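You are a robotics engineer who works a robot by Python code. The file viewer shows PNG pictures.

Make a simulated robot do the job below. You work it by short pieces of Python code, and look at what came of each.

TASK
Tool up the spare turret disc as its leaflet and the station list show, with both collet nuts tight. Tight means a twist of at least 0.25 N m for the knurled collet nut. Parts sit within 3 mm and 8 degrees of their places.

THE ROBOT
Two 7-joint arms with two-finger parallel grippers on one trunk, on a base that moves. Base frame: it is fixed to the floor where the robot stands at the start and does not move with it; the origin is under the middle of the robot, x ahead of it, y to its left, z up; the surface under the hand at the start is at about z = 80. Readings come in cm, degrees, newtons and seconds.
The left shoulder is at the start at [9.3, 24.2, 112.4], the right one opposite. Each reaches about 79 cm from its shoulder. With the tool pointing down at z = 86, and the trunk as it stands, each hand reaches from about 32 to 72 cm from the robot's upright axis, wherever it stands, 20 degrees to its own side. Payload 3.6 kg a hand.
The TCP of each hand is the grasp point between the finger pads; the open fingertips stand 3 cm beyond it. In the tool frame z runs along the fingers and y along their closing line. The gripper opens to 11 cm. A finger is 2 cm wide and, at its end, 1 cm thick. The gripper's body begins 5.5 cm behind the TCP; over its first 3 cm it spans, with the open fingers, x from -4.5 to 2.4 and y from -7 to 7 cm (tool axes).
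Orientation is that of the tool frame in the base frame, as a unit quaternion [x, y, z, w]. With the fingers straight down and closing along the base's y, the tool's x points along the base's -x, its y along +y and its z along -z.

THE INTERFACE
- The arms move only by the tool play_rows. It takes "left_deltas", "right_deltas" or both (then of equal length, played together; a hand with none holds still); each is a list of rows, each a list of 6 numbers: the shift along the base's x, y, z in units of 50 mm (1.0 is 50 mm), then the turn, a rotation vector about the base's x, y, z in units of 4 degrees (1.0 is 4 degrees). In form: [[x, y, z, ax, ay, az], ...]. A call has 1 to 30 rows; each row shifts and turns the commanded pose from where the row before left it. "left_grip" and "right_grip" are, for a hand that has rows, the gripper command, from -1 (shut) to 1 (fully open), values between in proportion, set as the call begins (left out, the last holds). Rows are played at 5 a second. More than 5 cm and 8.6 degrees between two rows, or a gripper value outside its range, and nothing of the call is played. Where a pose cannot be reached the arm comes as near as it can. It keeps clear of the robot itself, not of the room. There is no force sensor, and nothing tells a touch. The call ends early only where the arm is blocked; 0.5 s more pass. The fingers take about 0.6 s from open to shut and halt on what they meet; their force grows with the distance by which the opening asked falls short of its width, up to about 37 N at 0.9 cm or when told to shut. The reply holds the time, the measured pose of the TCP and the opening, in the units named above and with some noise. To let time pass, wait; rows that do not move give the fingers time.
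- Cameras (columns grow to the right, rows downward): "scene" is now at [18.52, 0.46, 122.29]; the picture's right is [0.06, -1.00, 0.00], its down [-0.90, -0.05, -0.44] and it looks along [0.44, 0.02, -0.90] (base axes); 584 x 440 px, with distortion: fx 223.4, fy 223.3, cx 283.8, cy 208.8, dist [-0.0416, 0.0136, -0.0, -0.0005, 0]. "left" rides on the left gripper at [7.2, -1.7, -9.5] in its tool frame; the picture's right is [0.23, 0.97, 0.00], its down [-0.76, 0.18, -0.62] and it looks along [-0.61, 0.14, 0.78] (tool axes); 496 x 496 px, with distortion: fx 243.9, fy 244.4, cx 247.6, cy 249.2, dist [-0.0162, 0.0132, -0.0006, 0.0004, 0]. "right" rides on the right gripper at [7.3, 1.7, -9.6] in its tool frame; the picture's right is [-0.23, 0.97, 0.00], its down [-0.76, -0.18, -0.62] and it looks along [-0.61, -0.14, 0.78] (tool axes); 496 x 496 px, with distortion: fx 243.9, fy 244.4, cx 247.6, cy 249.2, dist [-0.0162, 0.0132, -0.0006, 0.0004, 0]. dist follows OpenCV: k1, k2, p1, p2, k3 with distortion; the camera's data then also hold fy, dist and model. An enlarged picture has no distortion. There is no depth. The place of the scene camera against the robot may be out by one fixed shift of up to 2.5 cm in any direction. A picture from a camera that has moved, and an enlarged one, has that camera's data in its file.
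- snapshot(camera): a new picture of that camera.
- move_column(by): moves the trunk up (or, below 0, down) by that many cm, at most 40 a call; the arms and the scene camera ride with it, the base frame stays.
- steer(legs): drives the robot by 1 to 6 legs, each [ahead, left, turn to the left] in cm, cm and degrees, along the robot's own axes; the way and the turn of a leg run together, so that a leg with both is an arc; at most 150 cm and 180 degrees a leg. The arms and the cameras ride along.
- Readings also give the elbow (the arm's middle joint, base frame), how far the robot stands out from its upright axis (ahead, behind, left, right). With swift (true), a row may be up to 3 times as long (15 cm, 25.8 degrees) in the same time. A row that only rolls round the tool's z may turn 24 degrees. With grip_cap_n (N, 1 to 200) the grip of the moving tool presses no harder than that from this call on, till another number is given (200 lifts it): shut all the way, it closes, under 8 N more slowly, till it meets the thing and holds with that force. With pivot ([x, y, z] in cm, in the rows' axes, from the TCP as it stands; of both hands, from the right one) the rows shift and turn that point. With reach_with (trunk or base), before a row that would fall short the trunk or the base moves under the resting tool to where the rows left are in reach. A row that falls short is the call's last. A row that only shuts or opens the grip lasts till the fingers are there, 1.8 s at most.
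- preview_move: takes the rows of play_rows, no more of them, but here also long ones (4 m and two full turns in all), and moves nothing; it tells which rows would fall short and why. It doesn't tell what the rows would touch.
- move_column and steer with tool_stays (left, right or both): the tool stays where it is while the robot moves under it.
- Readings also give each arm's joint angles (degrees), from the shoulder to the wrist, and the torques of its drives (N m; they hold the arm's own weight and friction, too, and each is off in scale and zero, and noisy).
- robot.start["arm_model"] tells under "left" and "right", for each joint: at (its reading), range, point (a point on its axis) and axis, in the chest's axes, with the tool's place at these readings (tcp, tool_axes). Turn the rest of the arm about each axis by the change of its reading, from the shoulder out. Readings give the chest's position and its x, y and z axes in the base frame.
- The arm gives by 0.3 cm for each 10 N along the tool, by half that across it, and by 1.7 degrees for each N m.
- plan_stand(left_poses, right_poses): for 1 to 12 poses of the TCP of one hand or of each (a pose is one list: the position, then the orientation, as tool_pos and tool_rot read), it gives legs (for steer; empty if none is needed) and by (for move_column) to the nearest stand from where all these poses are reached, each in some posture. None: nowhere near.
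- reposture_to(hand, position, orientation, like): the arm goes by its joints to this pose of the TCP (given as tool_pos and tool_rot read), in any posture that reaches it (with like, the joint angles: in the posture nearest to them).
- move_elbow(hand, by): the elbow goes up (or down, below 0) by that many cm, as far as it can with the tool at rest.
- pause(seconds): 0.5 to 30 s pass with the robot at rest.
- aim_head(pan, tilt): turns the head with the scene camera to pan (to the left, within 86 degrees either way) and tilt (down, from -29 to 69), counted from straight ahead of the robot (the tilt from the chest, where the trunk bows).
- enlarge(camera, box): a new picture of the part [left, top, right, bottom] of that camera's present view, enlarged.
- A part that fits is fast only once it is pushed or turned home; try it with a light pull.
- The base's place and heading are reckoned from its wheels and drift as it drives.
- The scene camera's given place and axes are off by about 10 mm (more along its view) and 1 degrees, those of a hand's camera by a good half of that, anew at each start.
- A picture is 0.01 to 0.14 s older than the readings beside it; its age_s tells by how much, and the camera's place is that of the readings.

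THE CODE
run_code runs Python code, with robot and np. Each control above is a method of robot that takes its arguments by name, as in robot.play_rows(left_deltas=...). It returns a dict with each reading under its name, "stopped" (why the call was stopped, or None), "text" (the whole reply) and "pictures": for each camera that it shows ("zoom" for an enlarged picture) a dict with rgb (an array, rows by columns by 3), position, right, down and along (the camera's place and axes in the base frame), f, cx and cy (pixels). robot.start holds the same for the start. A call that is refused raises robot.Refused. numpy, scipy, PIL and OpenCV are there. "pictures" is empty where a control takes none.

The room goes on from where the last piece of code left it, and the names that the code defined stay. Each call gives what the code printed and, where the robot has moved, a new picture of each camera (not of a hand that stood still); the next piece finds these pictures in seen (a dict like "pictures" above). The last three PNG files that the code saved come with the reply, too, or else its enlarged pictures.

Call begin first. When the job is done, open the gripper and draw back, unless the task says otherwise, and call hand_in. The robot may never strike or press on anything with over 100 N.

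Request:
begin()

```text
The code runs in /workdir/runs/start0.
time_s: 0.0
left_tool_pos: [50.3, 27.85, 115.31]
left_tool_rot: [0.0, 1.0, -0.001, 0.0]
left_width: 11.0
left_joint angles: [136.6, 47.0, -99.7, 89.9, 163.7, -134.3, 94.2]
left_joint torques: [13.34, -2.38, 7.11, -1.92, 0.06, 0.14, 0.03]
left_elbow: [28.83, 45.03, 125.33]
right_tool_pos: [43.95, -11.66, 109.78]
right_tool_rot: [0.0, 1.0, 0.0, -0.001]
right_width: 11.0
right_joint angles: [132.5, 32.5, -96.5, 107.3, -99.4, 112.8, -143.2]
right_joint torques: [17.61, -0.63, 4.27, -1.95, -0.04, 0.09, 0.0]
right_elbow: [33.33, -38.66, 126.46]
trunk travel left (down, up): [-24.1, 52.2]
robot x, y, heading: [-0.08, -0.03, 0.0]
stands out: [55.6, 27.0, 52.1, 44.7]
chest position: [7.44, -0.01, 112.81]
chest axes: [[0.9786, 0.0, -0.2056], [0.0, 1.0, -0.0001], [0.2056, 0.0001, 0.9786]]
head pan, tilt: [3.3, 64.0]
at 0 s; pictures: scene, right, left
```

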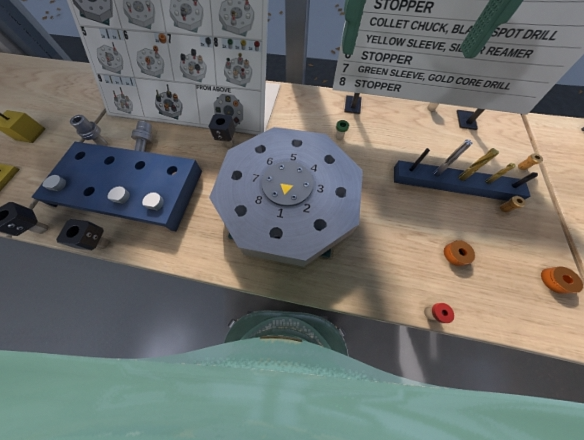

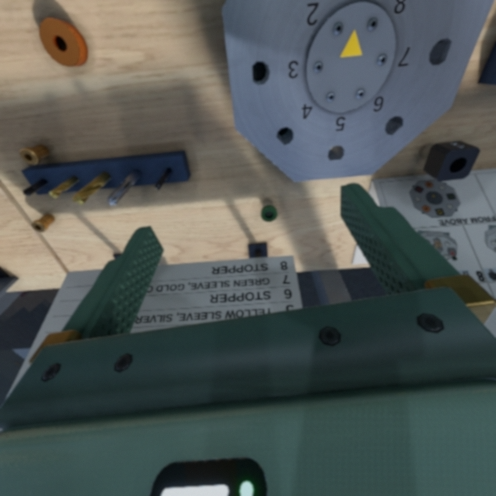

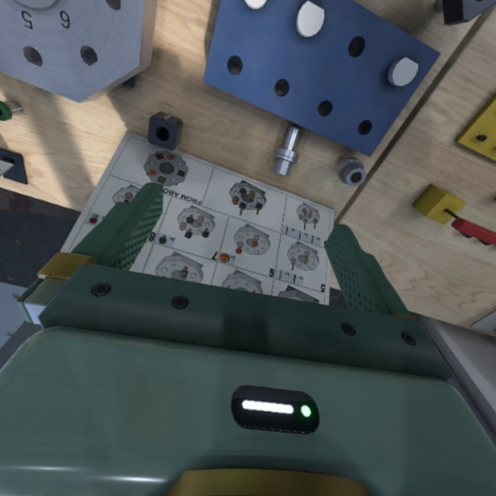

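```python
print(robot.start.keys())
print(robot.start['text'])
print(robot.start['arm_model'])
r=robot.aim_head(pan=0,tilt=30)
print(r['text'])
```

```text
dict_keys(['stopped', 'text', 'time_s', 'left_tool_pos', 'left_tool_rot', 'left_width', 'left_joint angles', 'left_joint torques', 'left_elbow', 'right_tool_pos', 'right_tool_rot', 'right_width', 'right_joint angles', 'right_joint torques', 'right_elbow', 'trunk travel left (down, up)', 'robot x, y, heading', 'stands out', 'chest position', 'chest axes', 'head pan, tilt', 'pictures', 'arm_model'])
time_s: 0.0
left_tool_pos: [50.3, 27.85, 115.31]
left_tool_rot: [0.0, 1.0, -0.001, 0.0]
left_width: 11.0
left_joint angles: [136.6, 47.0, -99.7, 89.9, 163.7, -134.3, 94.2]
left_joint torques: [13.34, -2.38, 7.11, -1.92, 0.06, 0.14, 0.03]
left_elbow: [28.83, 45.03, 125.33]
right_tool_pos: [43.95, -11.66, 109.78]
right_tool_rot: [0.0, 1.0, 0.0, -0.001]
right_width: 11.0
right_joint angles: [132.5, 32.5, -96.5, 107.3, -99.4, 112.8, -143.2]
right_joint torques: [17.61, -0.63, 4.27, -1.95, -0.04, 0.09, 0.0]
right_elbow: [33.33, -38.66, 126.46]
trunk travel left (down, up): [-24.1, 52.2]
robot x, y, heading: [-0.08, -0.03, 0.0]
stands out: [55.6, 27.0, 52.1, 44.7]
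chest position: [7.44, -0.01, 112.81]
chest axes: [[0.9786, 0.0, -0.2056], [0.0, 1.0, -0.0001], [0.2056, 0.0001, 0.9786]]
head pan, tilt: [3.3, 64.0]
{'left': {'at': [136.61, 47.05, -99.66, 89.95, 163.68, -134.28, 94.19], 'range': [[-66.0, 170.0], [-23.0, 147.0], [-147.0, 147.0], [2.0, 144.0], [-164.0, 164.0], [-164.0, 164.0], [-172.0, 172.0]], 'point': [[1.93, 17.36, 0.02], [1.93, 24.16, 0.02], [6.31, 31.01, 4.66], [18.32, 45.04, 16.67], [25.38, 40.99, 21.89], [37.48, 27.85, 29.92], [38.61, 27.85, 24.53]], 'axis': [[0.0, -1.0, -0.0001], [-0.7271, -0.0001, 0.6866], [-0.4678, -0.7319, -0.4954], [0.6324, 0.1144, -0.7661], [-0.6178, 0.6711, -0.4098], [-0.9483, 0.0624, 0.3112], [-0.2063, 0.0004, 0.9785]], 'slides': [False, False, False, False, False, False, False], 'tcp': [41.4, 27.84, 11.32], 'tool_axes': [[-0.9785, -0.0012, -0.2063], [-0.0011, 1.0, -0.0006], [0.2063, -0.0004, -0.9785]]}, 'right': {'at': [132.48, 32.53, -96.49, 107.28, -99.36, 112.76, -143.15], 'range': [[-66.0, 170.0], [-23.0, 147.0], [-147.0, 147.0], [2.0, 144.0], [-164.0, 164.0], [-164.0, 164.0], [-172.0, 172.0]], 'point': [[1.93, -17.38, 0.01], [1.93, -24.18, 0.01], [7.74, -29.21, 5.35], [22.69, -38.52, 18.6], [27.26, -30.44, 21.31], [32.44, -11.65, 23.19], [33.57, -11.65, 17.81]], 'axis': [[0.0, -1.0, -0.0001], [0.6757, 0.0001, -0.7371], [0.6215, -0.5378, 0.5697], [-0.6266, 0.0952, 0.7735], [0.2644, 0.9596, 0.0961], [-0.4059, 0.6927, -0.5962], [0.2051, -0.0001, -0.9787]], 'slides': [False, False, False, False, False, False, False], 'tcp': [36.34, -11.65, 4.6], 'tool_axes': [[-0.9787, -0.0004, -0.2051], [-0.0004, 1.0, -0.0002], [0.2051, -0.0001, -0.9787]]}}
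time_s: 1.4
left_tool_pos: [50.27, 27.85, 115.36]
left_tool_rot: [0.0, 1.0, -0.001, 0.0]
left_width: 11.0
left_joint angles: [136.7, 47.0, -99.7, 89.9, 163.8, -134.3, 94.2]
left_joint torques: [13.22, -2.2, 7.19, -2.22, 0.04, 0.12, 0.02]
left_elbow: [28.83, 45.03, 125.33]
right_tool_pos: [43.98, -11.65, 109.76]
right_tool_rot: [0.0, 1.0, 0.0, -0.001]
right_width: 11.0
right_joint angles: [132.4, 32.5, -96.5, 107.2, -99.4, 112.8, -143.2]
right_joint torques: [18.03, -0.31, 4.4, -1.8, -0.01, 0.12, 0.01]
right_elbow: [33.49, -38.5, 126.2]
trunk travel left (down, up): [-24.1, 52.2]
robot x, y, heading: [-0.08, -0.03, 0.0]
stands out: [55.6, 27.0, 52.1, 44.7]
chest position: [7.44, -0.01, 112.81]
chest axes: [[0.9786, 0.0, -0.2056], [0.0, 1.0, -0.0001], [0.2056, 0.0001, 0.9786]]
head pan, tilt: [0.0, 30.0]
at 1 s; pictures: scene
```

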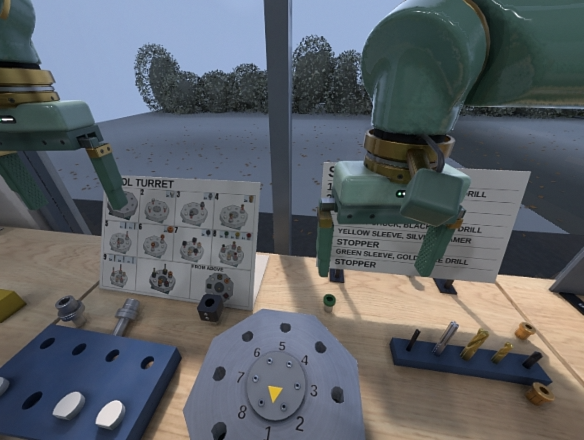

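```python
from scipy.spatial.transform import Rotation as R
import cv2
from PIL import Image
S={}
def upd(r):
    for k,v in r.items():
        if k!='pictures': S[k]=v
    return r
upd(robot.start)
rows_r=[[-1.0/8*2,-5.6/8,0,0,0,0]]*8
rows_l=[[-1.0/8*2.5,2.4/8,0,0,0,0]]*8
print(robot.preview_move(left_deltas=rows_l,right_deltas=rows_r)['text'])
r=upd(robot.play_rows(left_deltas=rows_l,right_deltas=rows_r))
print(r['text'])
a=robot.enlarge(camera='scene',box=[90,165,270,315])
b=robot.enlarge(camera='scene',box=[310,150,540,300])
print(a['text'], a['pictures'].keys(), a['pictures']['zoom']['rgb'].shape)
```

```text
left hand would fall short: row 3, 4, 6, 7, 8 (row 3: joint 5 at its end (1 is at the shoulder); short by 0.8 cm and 0.0 degrees; another posture of the arm reaches the last pose; with reach_with the robot looks for a place from which the rows are in reach)
right hand would fall short: row 7, 8 (row 7: joint 1, 7 at its end (1 is at the shoulder); short by 3.3 cm and 0.0 degrees; another posture of the arm reaches the last pose; with reach_with the robot looks for a place from which the rows are in reach)
time_s: 3.5
left_tool_pos: [43.34, 34.46, 114.99]
left_tool_rot: [0.0, 1.0, 0.001, 0.003]
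left_width: 11.0
left_joint angles: [169.8, 55.9, -137.6, 104.3, 164.0, -118.0, 74.8]
left_joint torques: [9.24, -6.38, 6.68, -3.42, 0.04, 0.11, 0.03]
left_elbow: [18.81, 49.13, 129.43]
left hand out of reach, approached as far as the arm can: row 5 (row 5: joint 1, 5 at its end (1 is at the shoulder); short by 1.1 cm and 0.0 degrees)
right_tool_pos: [37.89, -29.19, 109.74]
right_tool_rot: [0.0, 1.0, 0.0, -0.001]
right_width: 11.0
right_joint angles: [144.7, 66.4, -105.2, 124.3, -106.5, 125.4, -166.0]
right_joint torques: [11.84, -7.26, 3.62, -2.08, -0.04, 0.13, 0.01]
right_elbow: [20.89, -51.66, 122.03]
left joints allow a turn about the tool's z of: [250.0, -90.0]
right joints allow a turn about the tool's z of: [360.0, 0.0]
trunk travel left (down, up): [-24.1, 52.2]
robot x, y, heading: [-0.08, -0.03, 0.0]
stands out: [48.5, 27.0, 56.7, 58.5]
chest position: [7.4, -0.02, 112.83]
chest axes: [[0.9787, 0.0, -0.2051], [0.0, 1.0, 0.0], [0.2051, 0.0, 0.9787]]
head pan, tilt: [0.0, 30.0]
2.87 times; it has an f, cx and cy of its own dict_keys(['zoom']) (443, 584, 3)
at 4 s; pictures: scene, right, left, 006_zoom.png, 007_zoom.png
```

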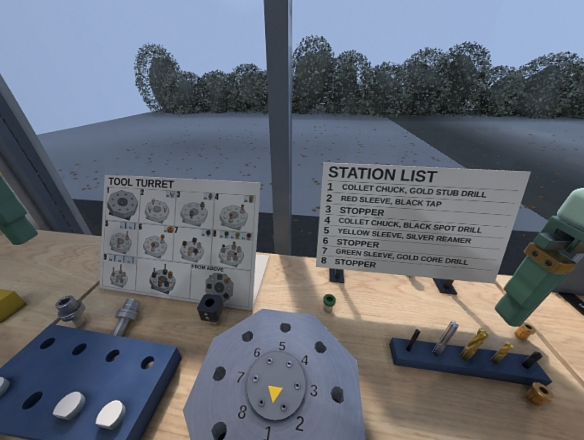

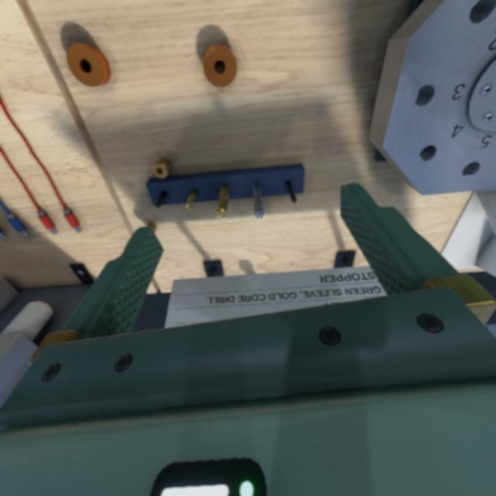

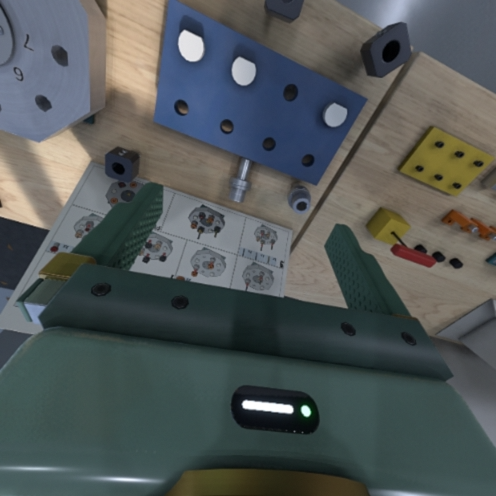

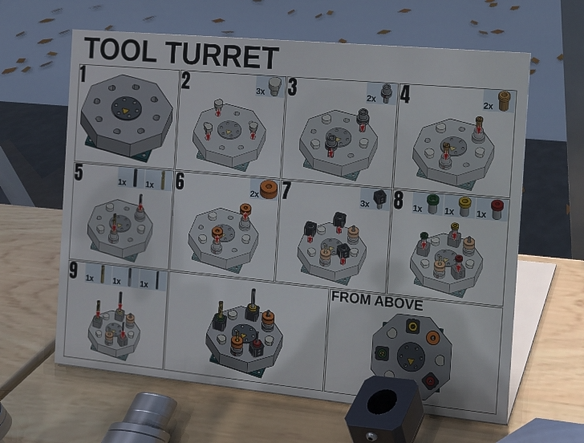

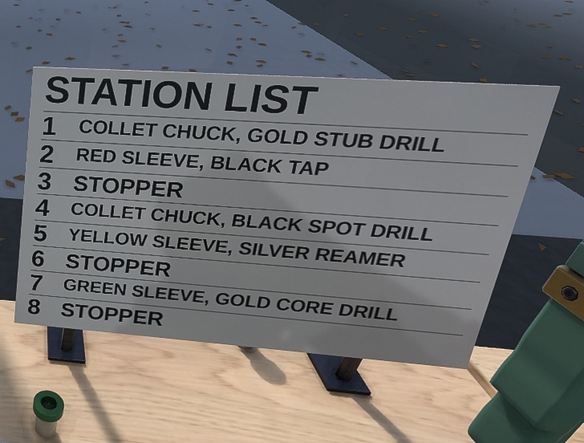

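```python
def save(img,name,scale=1):
    im=Image.fromarray(np.asarray(img).astype(np.uint8))
    if scale!=1: im=im.resize((int(im.width*scale),int(im.height*scale)),Image.LANCZOS)
    im.save(name)
def zoom(cam,box):
    return robot.enlarge(camera=cam,box=[int(round(b)) for b in box])['pictures']['zoom']
zs=[zoom('scene',b) for b in ([100,180,187,245],[172,180,259,245],[98,245,185,310],[172,245,259,310])]
for z in zs: print(z['rgb'].shape)
save(zs[0]['rgb'],'a.png',1.7);save(zs[1]['rgb'],'b.png',1.7)
z=zoom('scene',[98,220,185,285]);save(z['rgb'],'c.png',1.7)
```

```text
(443, 584, 3)
(443, 584, 3)
(443, 584, 3)
(443, 584, 3)
at 4 s; pictures: a.png, b.png, c.png
```

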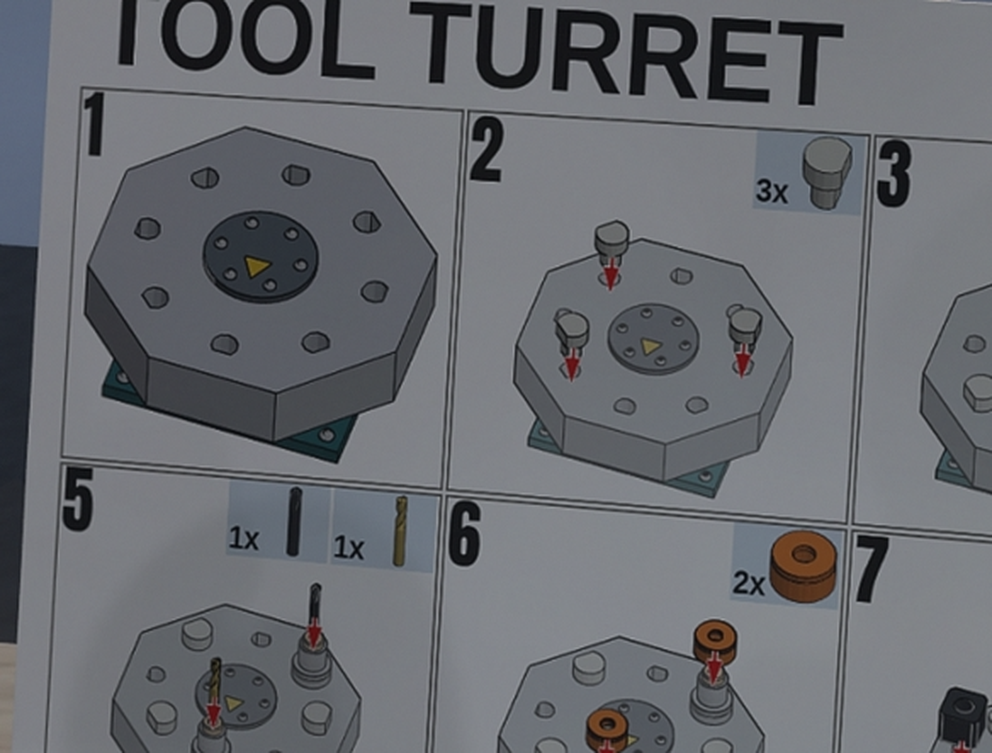

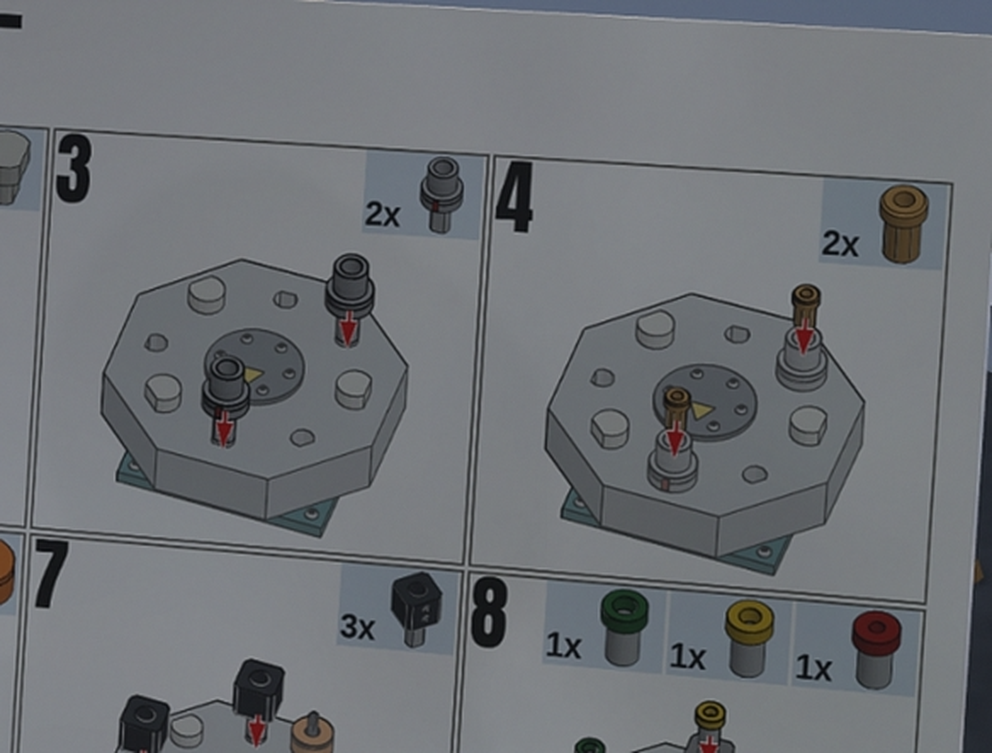

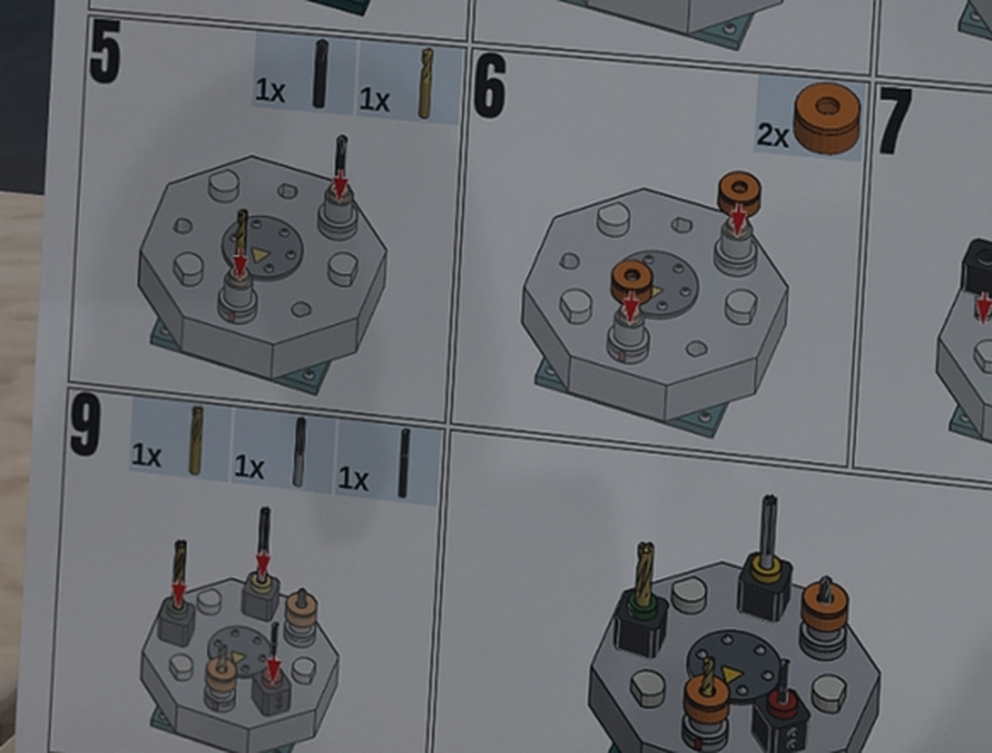

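```python
z=zoom('scene',[172,222,259,287]);save(z['rgb'],'a.png',1.7)
save(zs[3]['rgb'],'b.png',1.7);save(zs[2]['rgb'],'c.png',1.7)
```

```text
at 4 s; pictures: a.png, b.png, c.png
```

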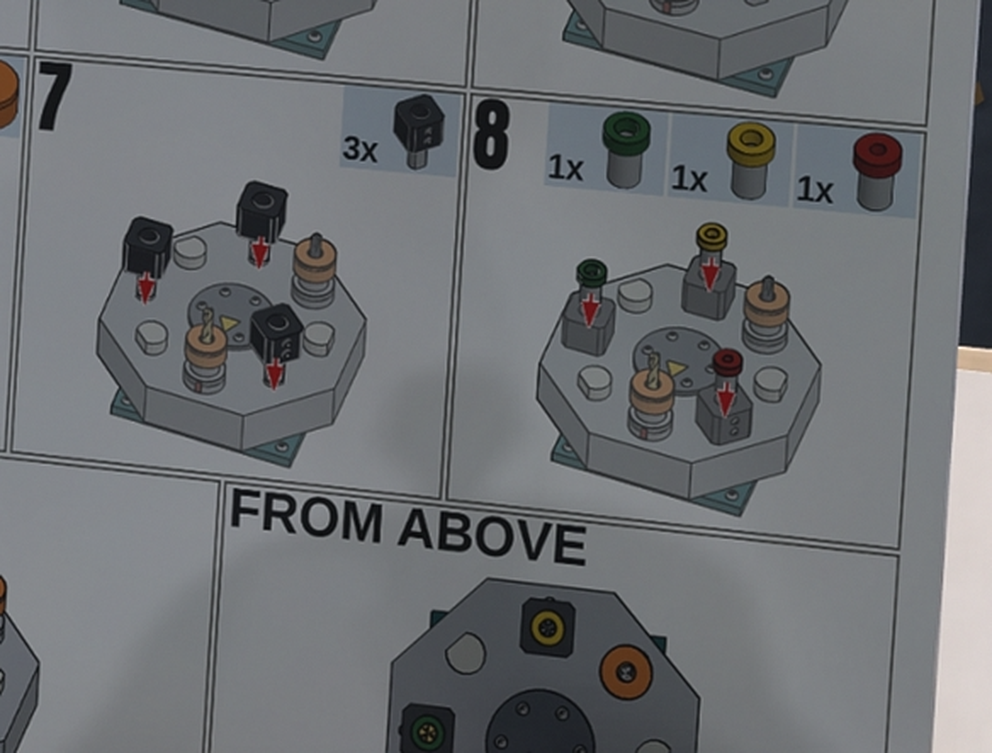

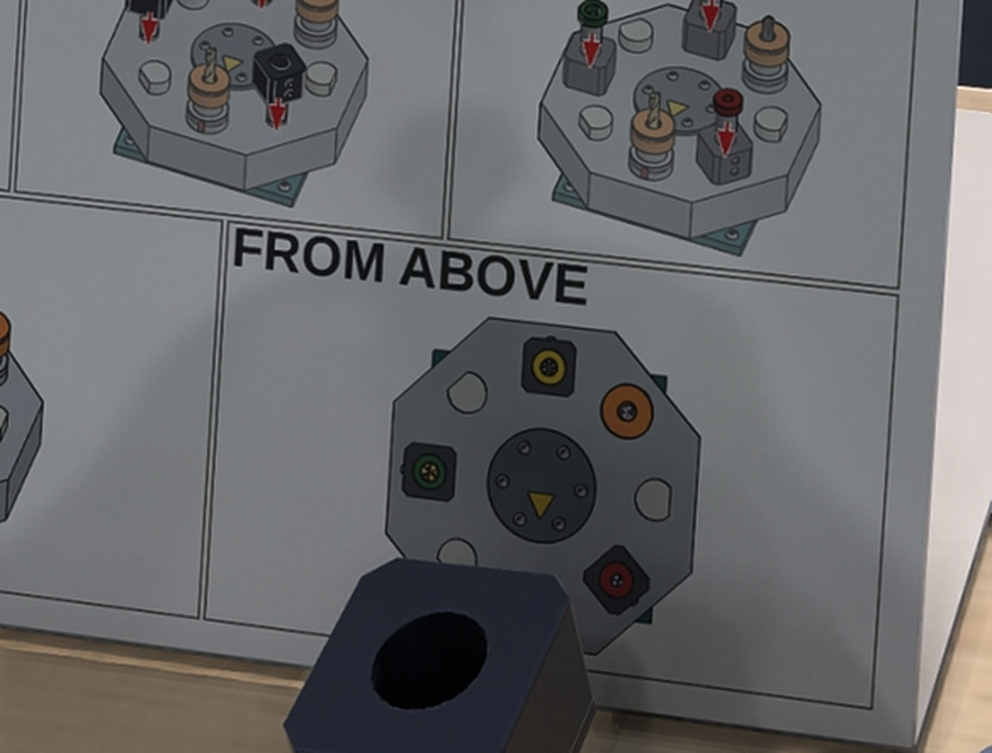

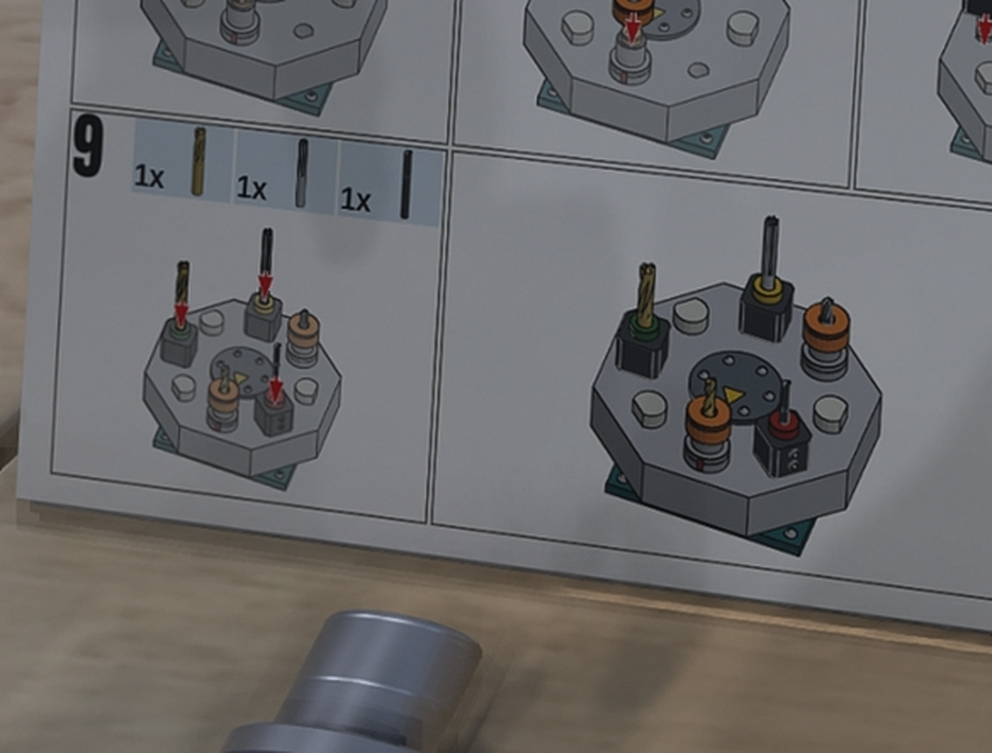

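```python
r=upd(robot.aim_head(pan=0,tilt=55))
P0=r['pictures']['scene']
print({k:v for k,v in P0.items() if k!='rgb'})
z1=zoom('scene',[0,110,220,290]);save(z1['rgb'],'a.png',1.7)
z2=zoom('scene',[190,130,390,310]);save(z2['rgb'],'b.png',1.7)
z3=zoom('scene',[360,130,584,370]);save(z3['rgb'],'c.png',1.7)
```

```text
Traceback (most recent call last):
  File "code5", line 2, in <module>
    P0=r['pictures']['scene']
       ~~~~~~~~~~~~~^^^^^^^^^
KeyError: 'scene'
at 5 s; pictures: scene
```

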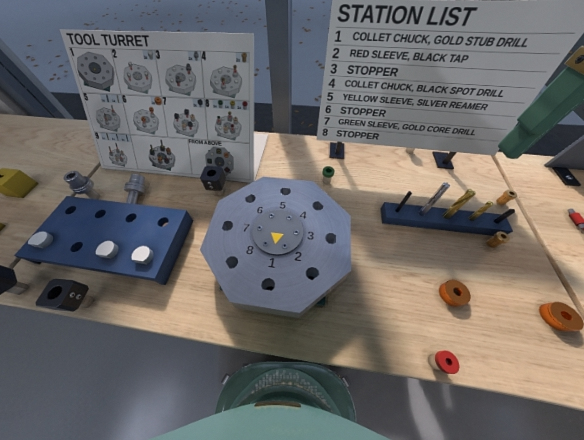

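```python
P0=seen['scene']
print({k:v for k,v in P0.items() if k!='rgb'})
z1=zoom('scene',[0,150,230,320]);save(z1['rgb'],'a.png',1.7)
z2=zoom('scene',[180,155,390,320]);save(z2['rgb'],'b.png',1.7)
z3=zoom('scene',[340,130,584,390]);save(z3['rgb'],'c.png',1.7)
print({k:v for k,v in z1.items() if k!='rgb'})
```

```text
{'position': array([ 20.06,  -0.  , 123.67]), 'right': array([-2.e-04, -1.e+00,  0.e+00]), 'down': array([-8.203e-01,  2.000e-04, -5.719e-01]), 'along': array([ 5.719e-01, -1.000e-04, -8.203e-01]), 'f': 223.4, 'cx': 283.8, 'cy': 208.8, 'fy': 223.3, 'dist': array([-0.0416,  0.0136, -0.    , -0.0005,  0.    ]), 'model': 'radial', 'age_s': 0.031}
{'position': array([ 20.06,  -0.  , 123.67]), 'right': array([-2.e-04, -1.e+00,  0.e+00]), 'down': array([-8.203e-01,  2.000e-04, -5.719e-01]), 'along': array([ 5.719e-01, -1.000e-04, -8.203e-01]), 'f': 547.3, 'cx': 716.0, 'cy': 155.4, 'age_s': 0.031}
at 5 s; pictures: a.png, b.png, c.png
```

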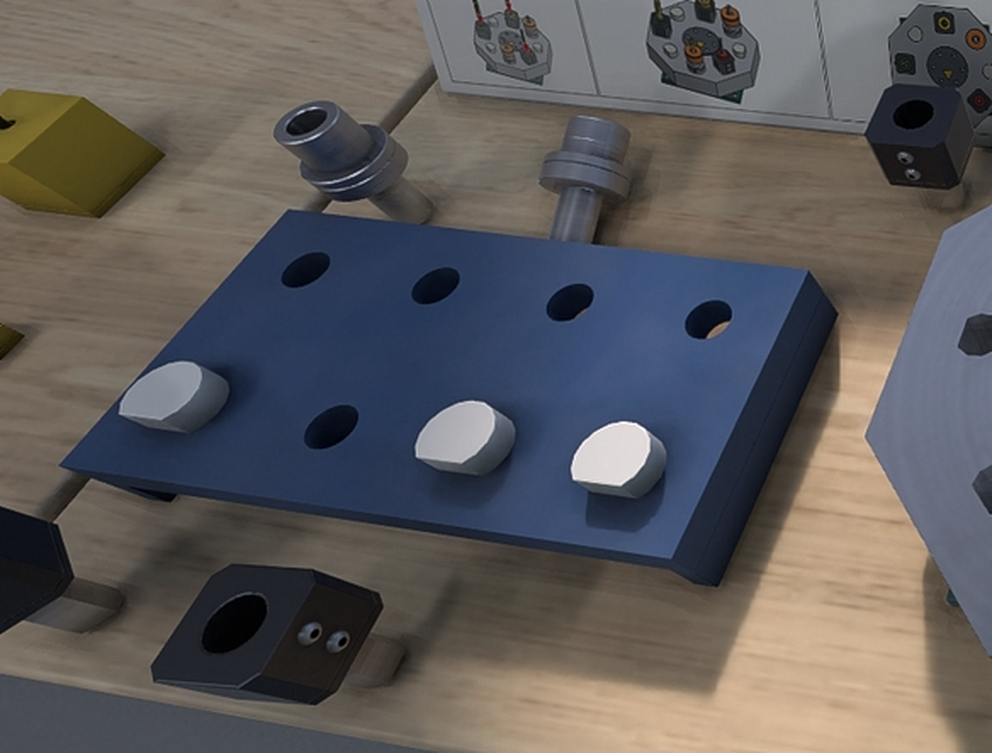

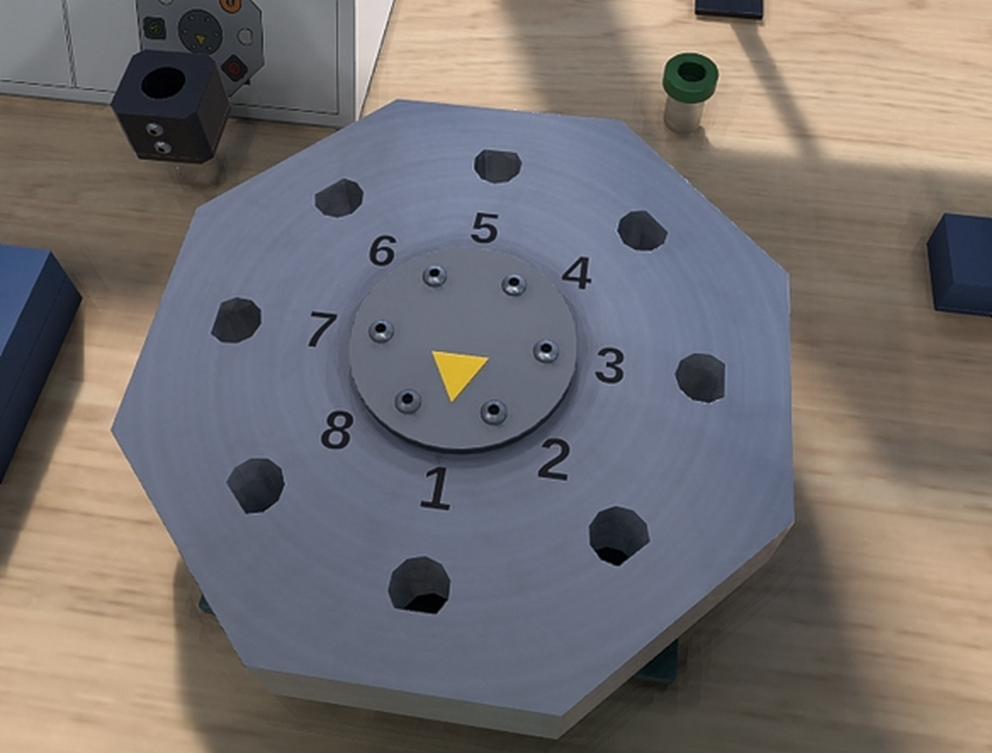

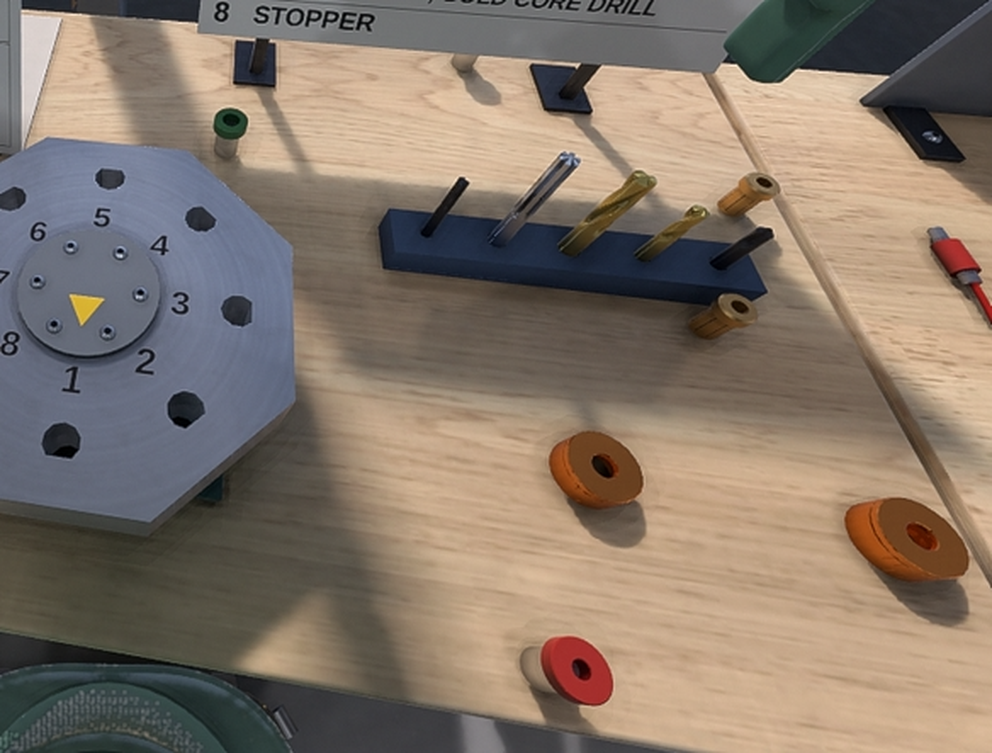

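```python
import time
np.set_printoptions(precision=2,suppress=True,linewidth=160)
def ray(P,u,v):
    f=P['f'];fy=P.get('fy',f)
    if 'dist' in P and P['dist'] is not None:
        K=np.array([[f,0,P['cx']],[0,fy,P['cy']],[0,0,1.]])
        xy=cv2.undistortPoints(np.array([[[u,v]]],float),K,np.array(P['dist'],float)).ravel()
    else: xy=np.array([(u-P['cx'])/f,(v-P['cy'])/fy])
    d=xy[0]*np.array(P['right'])+xy[1]*np.array(P['down'])+np.array(P['along'])
    return np.array(P['position'],float),d/np.linalg.norm(d)
def onz(P,u,v,z):
    o,d=ray(P,u,v);return o+d*(z-o[2])/d[2]
def proj(P,X):
    X=np.atleast_2d(X)-P['position']
    x=X@P['right'];y=X@P['down'];z=X@P['along'];x=x/z;y=y/z
    if 'dist' in P and P['dist'] is not None:
        k1,k2,p1,p2,k3=P['dist'];r2=x*x+y*y;g=1+k1*r2+k2*r2*r2+k3*r2**3
        x,y=x*g+2*p1*x*y+p2*(r2+2*x*x),y*g+p1*(r2+2*y*y)+2*p2*x*y
    return np.stack([P['f']*x+P['cx'],P.get('fy',P['f'])*y+P['cy']],-1).squeeze()
def tri(obs):
    A=np.zeros((3,3));b=np.zeros(3);rs=[]
    for P,u,v in obs:
        o,d=ray(P,u,v);M=np.eye(3)-np.outer(d,d);A+=M;b+=M@o;rs.append((o,M))
    X=np.linalg.solve(A,b);return X,[round(float(np.linalg.norm(M@(X-o))),2) for o,M in rs]
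st=robot.start['pictures']
print({k:v for k,v in st['right'].items() if k!='rgb'})
print('h5',tri([(st['scene'],297,143),(st['right'],336,153),(st['left'],33,57)]))
print('h7',tri([(st['scene'],237,175),(st['right'],440,52)]))
print('h3',tri([(st['scene'],341,192),(st['right'],260,72)]))
print('green top',tri([(st['scene'],342,125),(st['right'],269,213)]))
print('nut',tri([(st['scene'],462,252),(st['right'],61,43)]))
print('holder top',tri([(st['scene'],219,120),(st['right'],457,165),(st['left'],162,133)]))
print('stopper',tri([(st['scene'],54,182),(st['left'],404,71)]))
for n,(u,v) in dict(green=(327,182),yellow=(412,153),red=(436,358),nut1=(450,292),nut2=(552,313),col1=(492,243),col2=(499,202),hold1=(215,190),hold2=(82,299),hold3=(22,287),chuck=(88,194),chuck2=(133,197),post1=(337,152),post2=(443,161),leafL=(100,167),leafR=(254,180)).items():
    print(n,onz(P0,u,v,80))
```

```text
{'position': array([ 36.72,  -9.97, 119.39]), 'right': array([ 0.23,  0.97, -0.  ]), 'down': array([ 0.76, -0.18,  0.62]), 'along': array([ 0.61, -0.14, -0.78]), 'f': 243.9, 'cx': 247.6, 'cy': 249.2, 'fy': 244.4, 'dist': array([-0.02,  0.01, -0.  ,  0.  ,  0.  ]), 'model': 'radial', 'age_s': 0.053}
h5 (array([49.89, -0.37, 86.44]), [1.1, 0.86, 0.67])
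h7 (array([41.36,  9.88, 87.51]), [0.77, 0.77])
h3 (array([38.46, -8.71, 88.7 ]), [0.39, 0.39])
green top (array([ 56.05, -10.53,  87.07]), [0.65, 0.65])
nut (array([ 30.72, -30.79,  83.25]), [0.41, 0.41])
holder top (array([54.91, 15.91, 87.08]), [1.22, 1.14, 0.38])
stopper (array([39.79, 46.69, 85.91]), [0.56, 0.56])
green [ 59.03 -11.27  80.  ]
yellow [ 70.5  -37.71  80.  ]
red [ 20.34 -25.24  80.  ]
nut1 [ 30.94 -32.06  80.  ]
nut2 [ 27.08 -49.46  80.  ]
col1 [ 41.28 -46.02  80.  ]
col2 [ 52.58 -54.02  80.  ]
hold1 [56.34 17.48 80.  ]
hold2 [29.61 38.32 80.  ]
hold3 [31.79 51.37 80.  ]
chuck [55.14 50.15 80.  ]
chuck2 [54.13 37.92 80.  ]
post1 [ 70.7  -15.52  80.  ]
post2 [ 67.22 -45.71  80.  ]
leafL [64.86 51.69 80.  ]
leafR [59.72  7.81 80.  ]
at 5 s; pictures: none, as the robot has not moved
```

```python
lib=r'''
import numpy as np, cv2, time, pickle
from scipy.spatial.transform import Rotation as R
from scipy.optimize import least_squares
from PIL import Image
AM=robot.start['arm_model']
def chest():
    return np.array(S['chest position'],float),np.array(S['chest axes'],float).T
def fk_chest(h,q,full=False):
    m=AM[h];Rm=np.eye(3);t=np.zeros(3);pts=[];axs=[]
    for i in range(7):
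        a=np.array(m['axis'][i]);a=a/np.linalg.norm(a);p=np.array(m['point'][i])
        pts.append(Rm@p+t);axs.append(Rm@a)
        Ri=R.from_rotvec(a*np.radians(q[i]-m['at'][i])).as_matrix()
        t=t+Rm@(p-Ri@p);Rm=Rm@Ri
    P=Rm@np.array(m['tcp'])+t;Q=Rm@np.array(m['tool_axes']).T
    return (P,Q,np.array(pts),np.array(axs)) if full else (P,Q)
def fk(h,q,ch=None,full=False):
    c,C=ch or chest();P,Q,pts,axs=fk_chest(h,q,True)
    if full: return c+C@P,C@Q,pts@C.T+c,axs@C.T
    return c+C@P,C@Q
def ik(h,p,Rt,q0,ch=None,it=60,center=0.0):
    rg=np.array(AM[h]['range']);q=np.array(q0,float);mid=rg.mean(1);half=(rg[:,1]-rg[:,0])/2
    for k in range(it):
        P,Q,pts,axs=fk(h,q,ch,True)
        e=np.r_[(p-P),R.from_matrix(Rt@Q.T).as_rotvec()*20]
        J=np.vstack([np.cross(axs,P-pts).T,axs.T*20])
        Ji=J.T@np.linalg.inv(J@J.T+0.3*np.eye(6))
        dq=np.degrees(Ji@e)
        if center and k<it-8:
            N=np.eye(7)-np.linalg.pinv(J)@J
            dq+=N@(-center*((q-mid)/half)**5*20)
        s=np.abs(dq).max()
        if s>20:dq*=20/s
        q=np.clip(q+dq,rg[:,0],rg[:,1])
        if not center and np.linalg.norm(e)<0.01:break
    P,Q=fk(h,q,ch);e=np.r_[(p-P),R.from_matrix(Rt@Q.T).as_rotvec()*20]
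    return q,np.linalg.norm(e)
def margin(h,q):
    rg=np.array(AM[h]['range']);return np.minimum(q-rg[:,0],rg[:,1]-q)
RD=np.diag([-1.,1,-1])
def Rz(a): return R.from_euler('z',a,degrees=True).as_matrix()
def Ry(a): return R.from_euler('y',a,degrees=True).as_matrix()
def Rx(a): return R.from_euler('x',a,degrees=True).as_matrix()
def down(yaw,pitch=0,roll=0):
    # pitch>0: fingers lean forward (toward tool -x side); camera side raised backwards
    return Rz(yaw)@Ry(-pitch)@Rx(roll)@RD
def pose(h):
    return np.array(S[h+'_tool_pos'],float),R.from_quat(S[h+'_tool_rot']).as_matrix()
def qj(h): return np.array(S[h+'_joint angles'],float)
def yawof(Q):
    y=Q[:,1];return np.degrees(np.arctan2(-y[0],y[1]))
'''
open('lib0.py','w').write(lib);exec(lib)
for h in('left','right'):
    P,Q=fk(h,qj(h));print(h,P,pose(h)[0],np.degrees(R.from_matrix(Q@pose(h)[1].T).as_rotvec()))
rng=np.random.default_rng(0)
def sols(h,p,Rt,n=30,ch=None):
    out=[];rg=np.array(AM[h]['range'])
    for i in range(n):
        q,e=ik(h,np.array(p,float),Rt,rng.uniform(rg[:,0],rg[:,1]),ch=ch,center=1,it=70)
        if e<0.1 and not any(np.abs(q-o).max()<25 for o in out): out.append(q)
    return out
t=time.time()
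for h,p in (('left',[40,5,92]),('right',[40,-5,92]),('left',[40,35,88])):
    print(h,p)
    for q in sols(h,p,down(0),20): print(q.round(),margin(h,q).min().round(),fk(h,q,full=True)[2][3])
print(time.time()-t)
```

```text
left [ 43.27  34.5  115.08] [ 43.36  34.46 114.99] [-0.02 -0.05 -0.04]
right [ 37.82 -29.19 109.76] [ 37.9  -29.19 109.73] [-0.03 -0.    0.06]
left [40, 5, 92]
[ 115.   21. -107.  117. -110.   88. -112.] 27.0 [ 38.74  32.88 118.73]
[ 110.   22. -102.  117.  122.  -95.  122.] 27.0 [ 38.98  33.44 116.34]
right [40, -5, 92]
[ 115.   21. -106.  117. -110.   88. -112.] 27.0 [ 38.79 -32.94 118.5 ]
[ 110.   22. -102.  117.  122.  -95.  122.] 27.0 [ 39.01 -33.45 116.27]
left [40, 35, 88]
[  82.   78.  -79.  125.  114. -103.   79.] 19.0 [ 18.36  54.02 109.8 ]
[-29. 118.  19. 125. 112. -68.  67.] 19.0 [ 21.53  51.29 122.23]
[ 103.   78. -102.  125. -126.   97. -162.] 10.0 [ 18.75  54.02 112.02]
[ -26.  125.   11.  125.  -98.   58. -148.] 19.0 [ 22.73  49.4  125.25]
5.956395864486694
at 5 s; pictures: none, as the robot has not moved
```

```python
lib=r'''
CMD=globals().get('CMD',{})
def sync(h):
    CMD[h]=pose(h)
def mkrows(p0,R0,p1,R1,v=2.5,w=7.0,rv=None,nmin=1,ease=False):
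    dp=np.array(p1,float)-p0
    if rv is None: rv=np.degrees(R.from_matrix(R1@R0.T).as_rotvec())
    n=int(max(nmin,np.ceil(np.linalg.norm(dp)/v),np.ceil(np.linalg.norm(rv)/w)))
    if ease and n>=2:
        wts=np.r_[0.4,np.ones(n-1),0.6,0.3]; wts=wts/wts.sum()
    else: wts=np.ones(n)/n
    return [list(map(float,np.r_[dp*k/5,rv*k/4])) for k in wts]
def play(h,rows,grip=None,cap=None,check=True,**kw):
    r=None
    for i in range(0,len(rows),30):
        a={h+'_deltas':rows[i:i+30]}
        if check:
            t=robot.preview_move(**a)['text']
            if 'fall short' in t:
                raise RuntimeError('PREVIEW: '+t)
        if grip is not None:a[h+'_grip']=float(grip)
        if cap is not None:a['grip_cap_n']=cap
        a.update(kw)
        r=upd(robot.play_rows(**a))
        p,Q=CMD[h]
        for row in rows[i:i+30]:
            p=p+5*np.array(row[:3]);Q=R.from_rotvec(np.radians(4*np.array(row[3:]))).as_matrix()@Q
        CMD[h]=(p,Q)
        if r['stopped'] or 'out of reach' in r['text']:
            print('!!',r['stopped'],[l for l in r['text'].split('\n') if 'reach' in l or 'block' in l]);sync(h)
            raise RuntimeError('stopped')
    return r
def err(h):
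    p,Q=pose(h);return p-CMD[h][0],np.degrees(R.from_matrix(Q@CMD[h][1].T).as_rotvec())
def move(h,p=None,Q=None,v=2.5,w=7.0,grip=None,cap=None,rv=None,ease=True,check=True):
    p0,Q0=CMD[h]
    if p is None:p=p0
    if Q is None:Q=Q0
    return play(h,mkrows(p0,Q0,p,Q,v,w,rv,ease=ease),grip,cap,check)
def rel(h,d,**k): return move(h,CMD[h][0]+np.array(d,float),**k)
def gval(w): return float(np.clip(w/11*2-1,-1,1))
def grip(h,w,cap=None,n=1):
    r=play(h,[[0.]*6]*n,gval(w),cap,check=False);return S[h+'_width']
def stat(h):
    p,Q=pose(h);e=err(h)
    print(h,'p',p,'yaw %.1f'%yawof(Q),'z',Q[:,2],'w',S[h+'_width'],'err',e[0],e[1],'q',qj(h).round())
def repost(h,p,Q,like=None):
    a=dict(hand=h,position=[float(x) for x in p],orientation=[float(x) for x in R.from_matrix(Q).as_quat()])
    if like is not None:a['like']=[float(x) for x in like]
    r=upd(robot.reposture_to(**a));CMD[h]=(np.array(p,float),Q)
    if r['stopped']:print('!!',r['stopped']);sync(h)
    return r
def snap(cam):
    r=robot.snapshot(camera=cam);P=r['pictures'][cam];P['cam']=cam;P['S']=dict(S);return P
def zoom(cam,box):
    P=robot.enlarge(camera=cam,box=[int(round(b)) for b in box])['pictures']['zoom'];P['cam']=cam;P['S']=dict(S);return P
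'''
open('lib1.py','w').write(lib);exec(lib)
sync('left');sync('right')
print(robot.preview_move(right_deltas=mkrows(*CMD['right'],[40,-5,104],down(0)))['text'])
r=move('right',[40,-5,104],down(0));stat('right');print(r['text'])
r=robot.snapshot(camera='right');print(r.keys(),r['text'])
```

```text
every row is in reach
right p [ 39.89  -5.   103.95] yaw 0.0 z [-0. -0. -1.] w 11.0 err [-0.11  0.   -0.05] [-0.11  0.11  0.  ] q [ 124.   23.  -94.  114. -101.  104. -123.]
time_s: 7.7
left_tool_pos: [43.35, 34.46, 114.94]
left_tool_rot: [0.0, 1.0, 0.001, 0.003]
left_width: 11.0
left_joint angles: [169.2, 56.1, -137.5, 104.5, 163.4, -117.5, 74.6]
left_joint torques: [9.16, -5.58, 6.68, -3.27, 0.05, 0.11, 0.02]
left_elbow: [18.51, 49.16, 129.68]
right_tool_pos: [39.89, -5.0, 103.95]
right_tool_rot: [0.0, 1.0, -0.001, -0.001]
right_width: 11.0
right_joint angles: [124.4, 23.4, -94.4, 114.4, -101.4, 103.9, -123.1]
right_joint torques: [17.31, 0.91, 4.46, -1.52, -0.16, 0.04, 0.07]
right_elbow: [36.98, -34.12, 124.01]
right joints allow a turn about the tool's z of: [330.0, -50.0]
trunk travel left (down, up): [-24.1, 52.2]
robot x, y, heading: [-0.08, -0.03, 0.0]
stands out: [48.6, 27.0, 56.8, 39.6]
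chest position: [7.31, 0.09, 113.27]
chest axes: [[0.9793, 0.0, -0.2023], [0.0, 1.0, -0.0001], [0.2023, 0.0001, 0.9793]]
head pan, tilt: [0.0, 55.1]
dict_keys(['stopped', 'text', 'taken', 'pictures']) taken
at 8 s; pictures: scene, right
```

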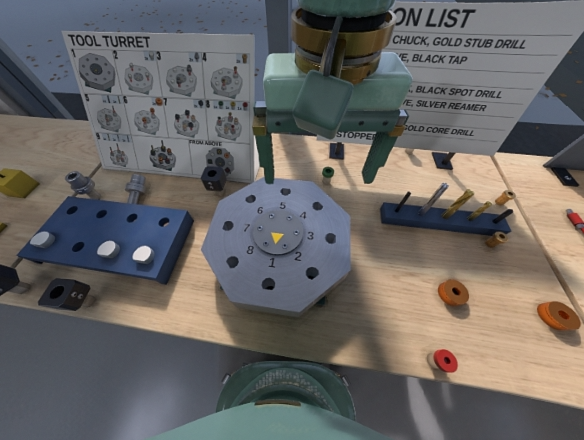

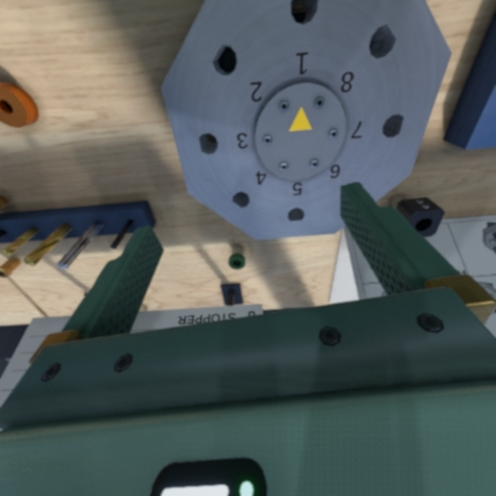

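```python
C0=np.array([42.,1,88])
def zoom_at(cam,X,half,P=None):
    P=P or snap(cam);u,v=proj(P,X);H,W=P['rgb'].shape[:2]
    hx=half;hy=half*H/W
    u=np.clip(u,hx,W-hx);v=np.clip(v,hy,H-hy)
    return zoom(cam,[u-hx,v-hy,u+hx,v+hy])
CAL={'left':[],'right':[],'scene':[]}
def calshot(h):
    robot.pause(seconds=0.5)
    P=snap(h);d=np.linalg.norm(P['position']-C0)
    Z=zoom_at(h,C0,min(240,244*7.5/d),P);CAL[h].append((P,Z))
poses=[([42,-2,100],down(0)),([44,2,110],down(0)),([38,-2,103],down(0,20)),([42,0,100],down(45)),([42,2,101],down(-45)),([42,0,104],down(-90)),([42,0,100],down(-135)),([42,0,103],down(-180)),([42,-3,102],down(-90,20)),([42,-3,101],down(0,10,15))]
for p,Q in poses:
    try:
        move('right',p,Q,v=3,w=8);calshot('right');stat('right')
    except RuntimeError as e: print(e)
def mosaic(ims,name,cols=3,size=400):
    rows=(len(ims)+cols-1)//cols
    hh=int(size*ims[0].shape[0]/ims[0].shape[1])
    M=np.zeros((rows*hh,cols*size,3),np.uint8)
    for i,im in enumerate(ims):
        M[(i//cols)*hh:(i//cols+1)*hh,(i%cols)*size:(i%cols+1)*size]=cv2.resize(np.asarray(im).astype(np.uint8),(size,hh),interpolation=cv2.INTER_AREA if im.shape[1]>size else cv2.INTER_CUBIC)
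    save(M,name)
mosaic([z['rgb'] for p,z in CAL['right']],'a.png',4,300)
```

```text
right p [ 41.83  -1.94 100.1 ] yaw 0.0 z [-0. -0. -1.] w 11.0 err [-0.17  0.06  0.1 ] [-0.11  0.11  0.  ] q [ 120.   17.  -97.  108. -105.  100. -122.]
right p [ 43.88   2.15 110.06] yaw -0.0 z [-0.  0. -1.] w 11.0 err [-0.12  0.15  0.06] [0.   0.11 0.  ] q [ 130.    8.  -94.   90.  -97.  110. -135.]
right p [ 37.87  -2.   103.09] yaw 0.0 z [ 0.34  0.   -0.94] w 11.0 err [-0.13  0.    0.09] [0.11 0.08 0.02] q [ 129.   16.  -96.  126. -117.   99. -100.]
right p [ 41.97   0.07 100.11] yaw 45.0 z [-0. -0. -1.] w 11.0 err [-0.03  0.07  0.11] [-0.19  0.17  0.03] q [ 123.   13. -101.  105.  -99.   95. -165.]
right p [ 41.79   1.92 101.07] yaw -45.3 z [ 0.   -0.01 -1.  ] w 11.0 err [-0.21 -0.08  0.07] [-0.3  -0.12 -0.28] q [ 121.   10.  -96.  102. -104.  101.  -76.]
right p [ 41.75   0.15 104.2 ] yaw -90.2 z [-0. -0. -1.] w 11.0 err [-0.25  0.15  0.2 ] [-0.08  0.08 -0.16] q [ 122.   14.  -92.  103. -104.  106.  -35.]
right p [ 41.74  -0.08 100.08] yaw -135.3 z [ 0.  0. -1.] w 11.0 err [-0.26 -0.08  0.08] [-0.   -0.   -0.33] q [ 114.   14.  -91.  106. -112.  107.   13.]
right p [ 41.72  -0.12 103.26] yaw 179.9 z [-0.    0.01 -1.  ] w 11.0 err [-0.28 -0.12  0.26] [ 0.34  0.11 -0.11] q [ 115.   14.  -86.  104. -114.  114.   54.]
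right p [ 41.69  -2.97 102.05] yaw -89.8 z [ 0.   -0.34 -0.94] w 11.0 err [-0.31  0.03  0.05] [-0.04  0.03  0.16] q [ 129.    6. -105.   99. -105.  117.  -42.]
right p [ 41.75  -2.99 101.15] yaw 2.9 z [ 0.17  0.26 -0.95] w 11.0 err [-0.25  0.01  0.15] [-0.13 -0.32  0.13] q [ 123.   29.  -97.  122. -107.   81. -110.]
at 35 s; pictures: scene, right, a.png
```

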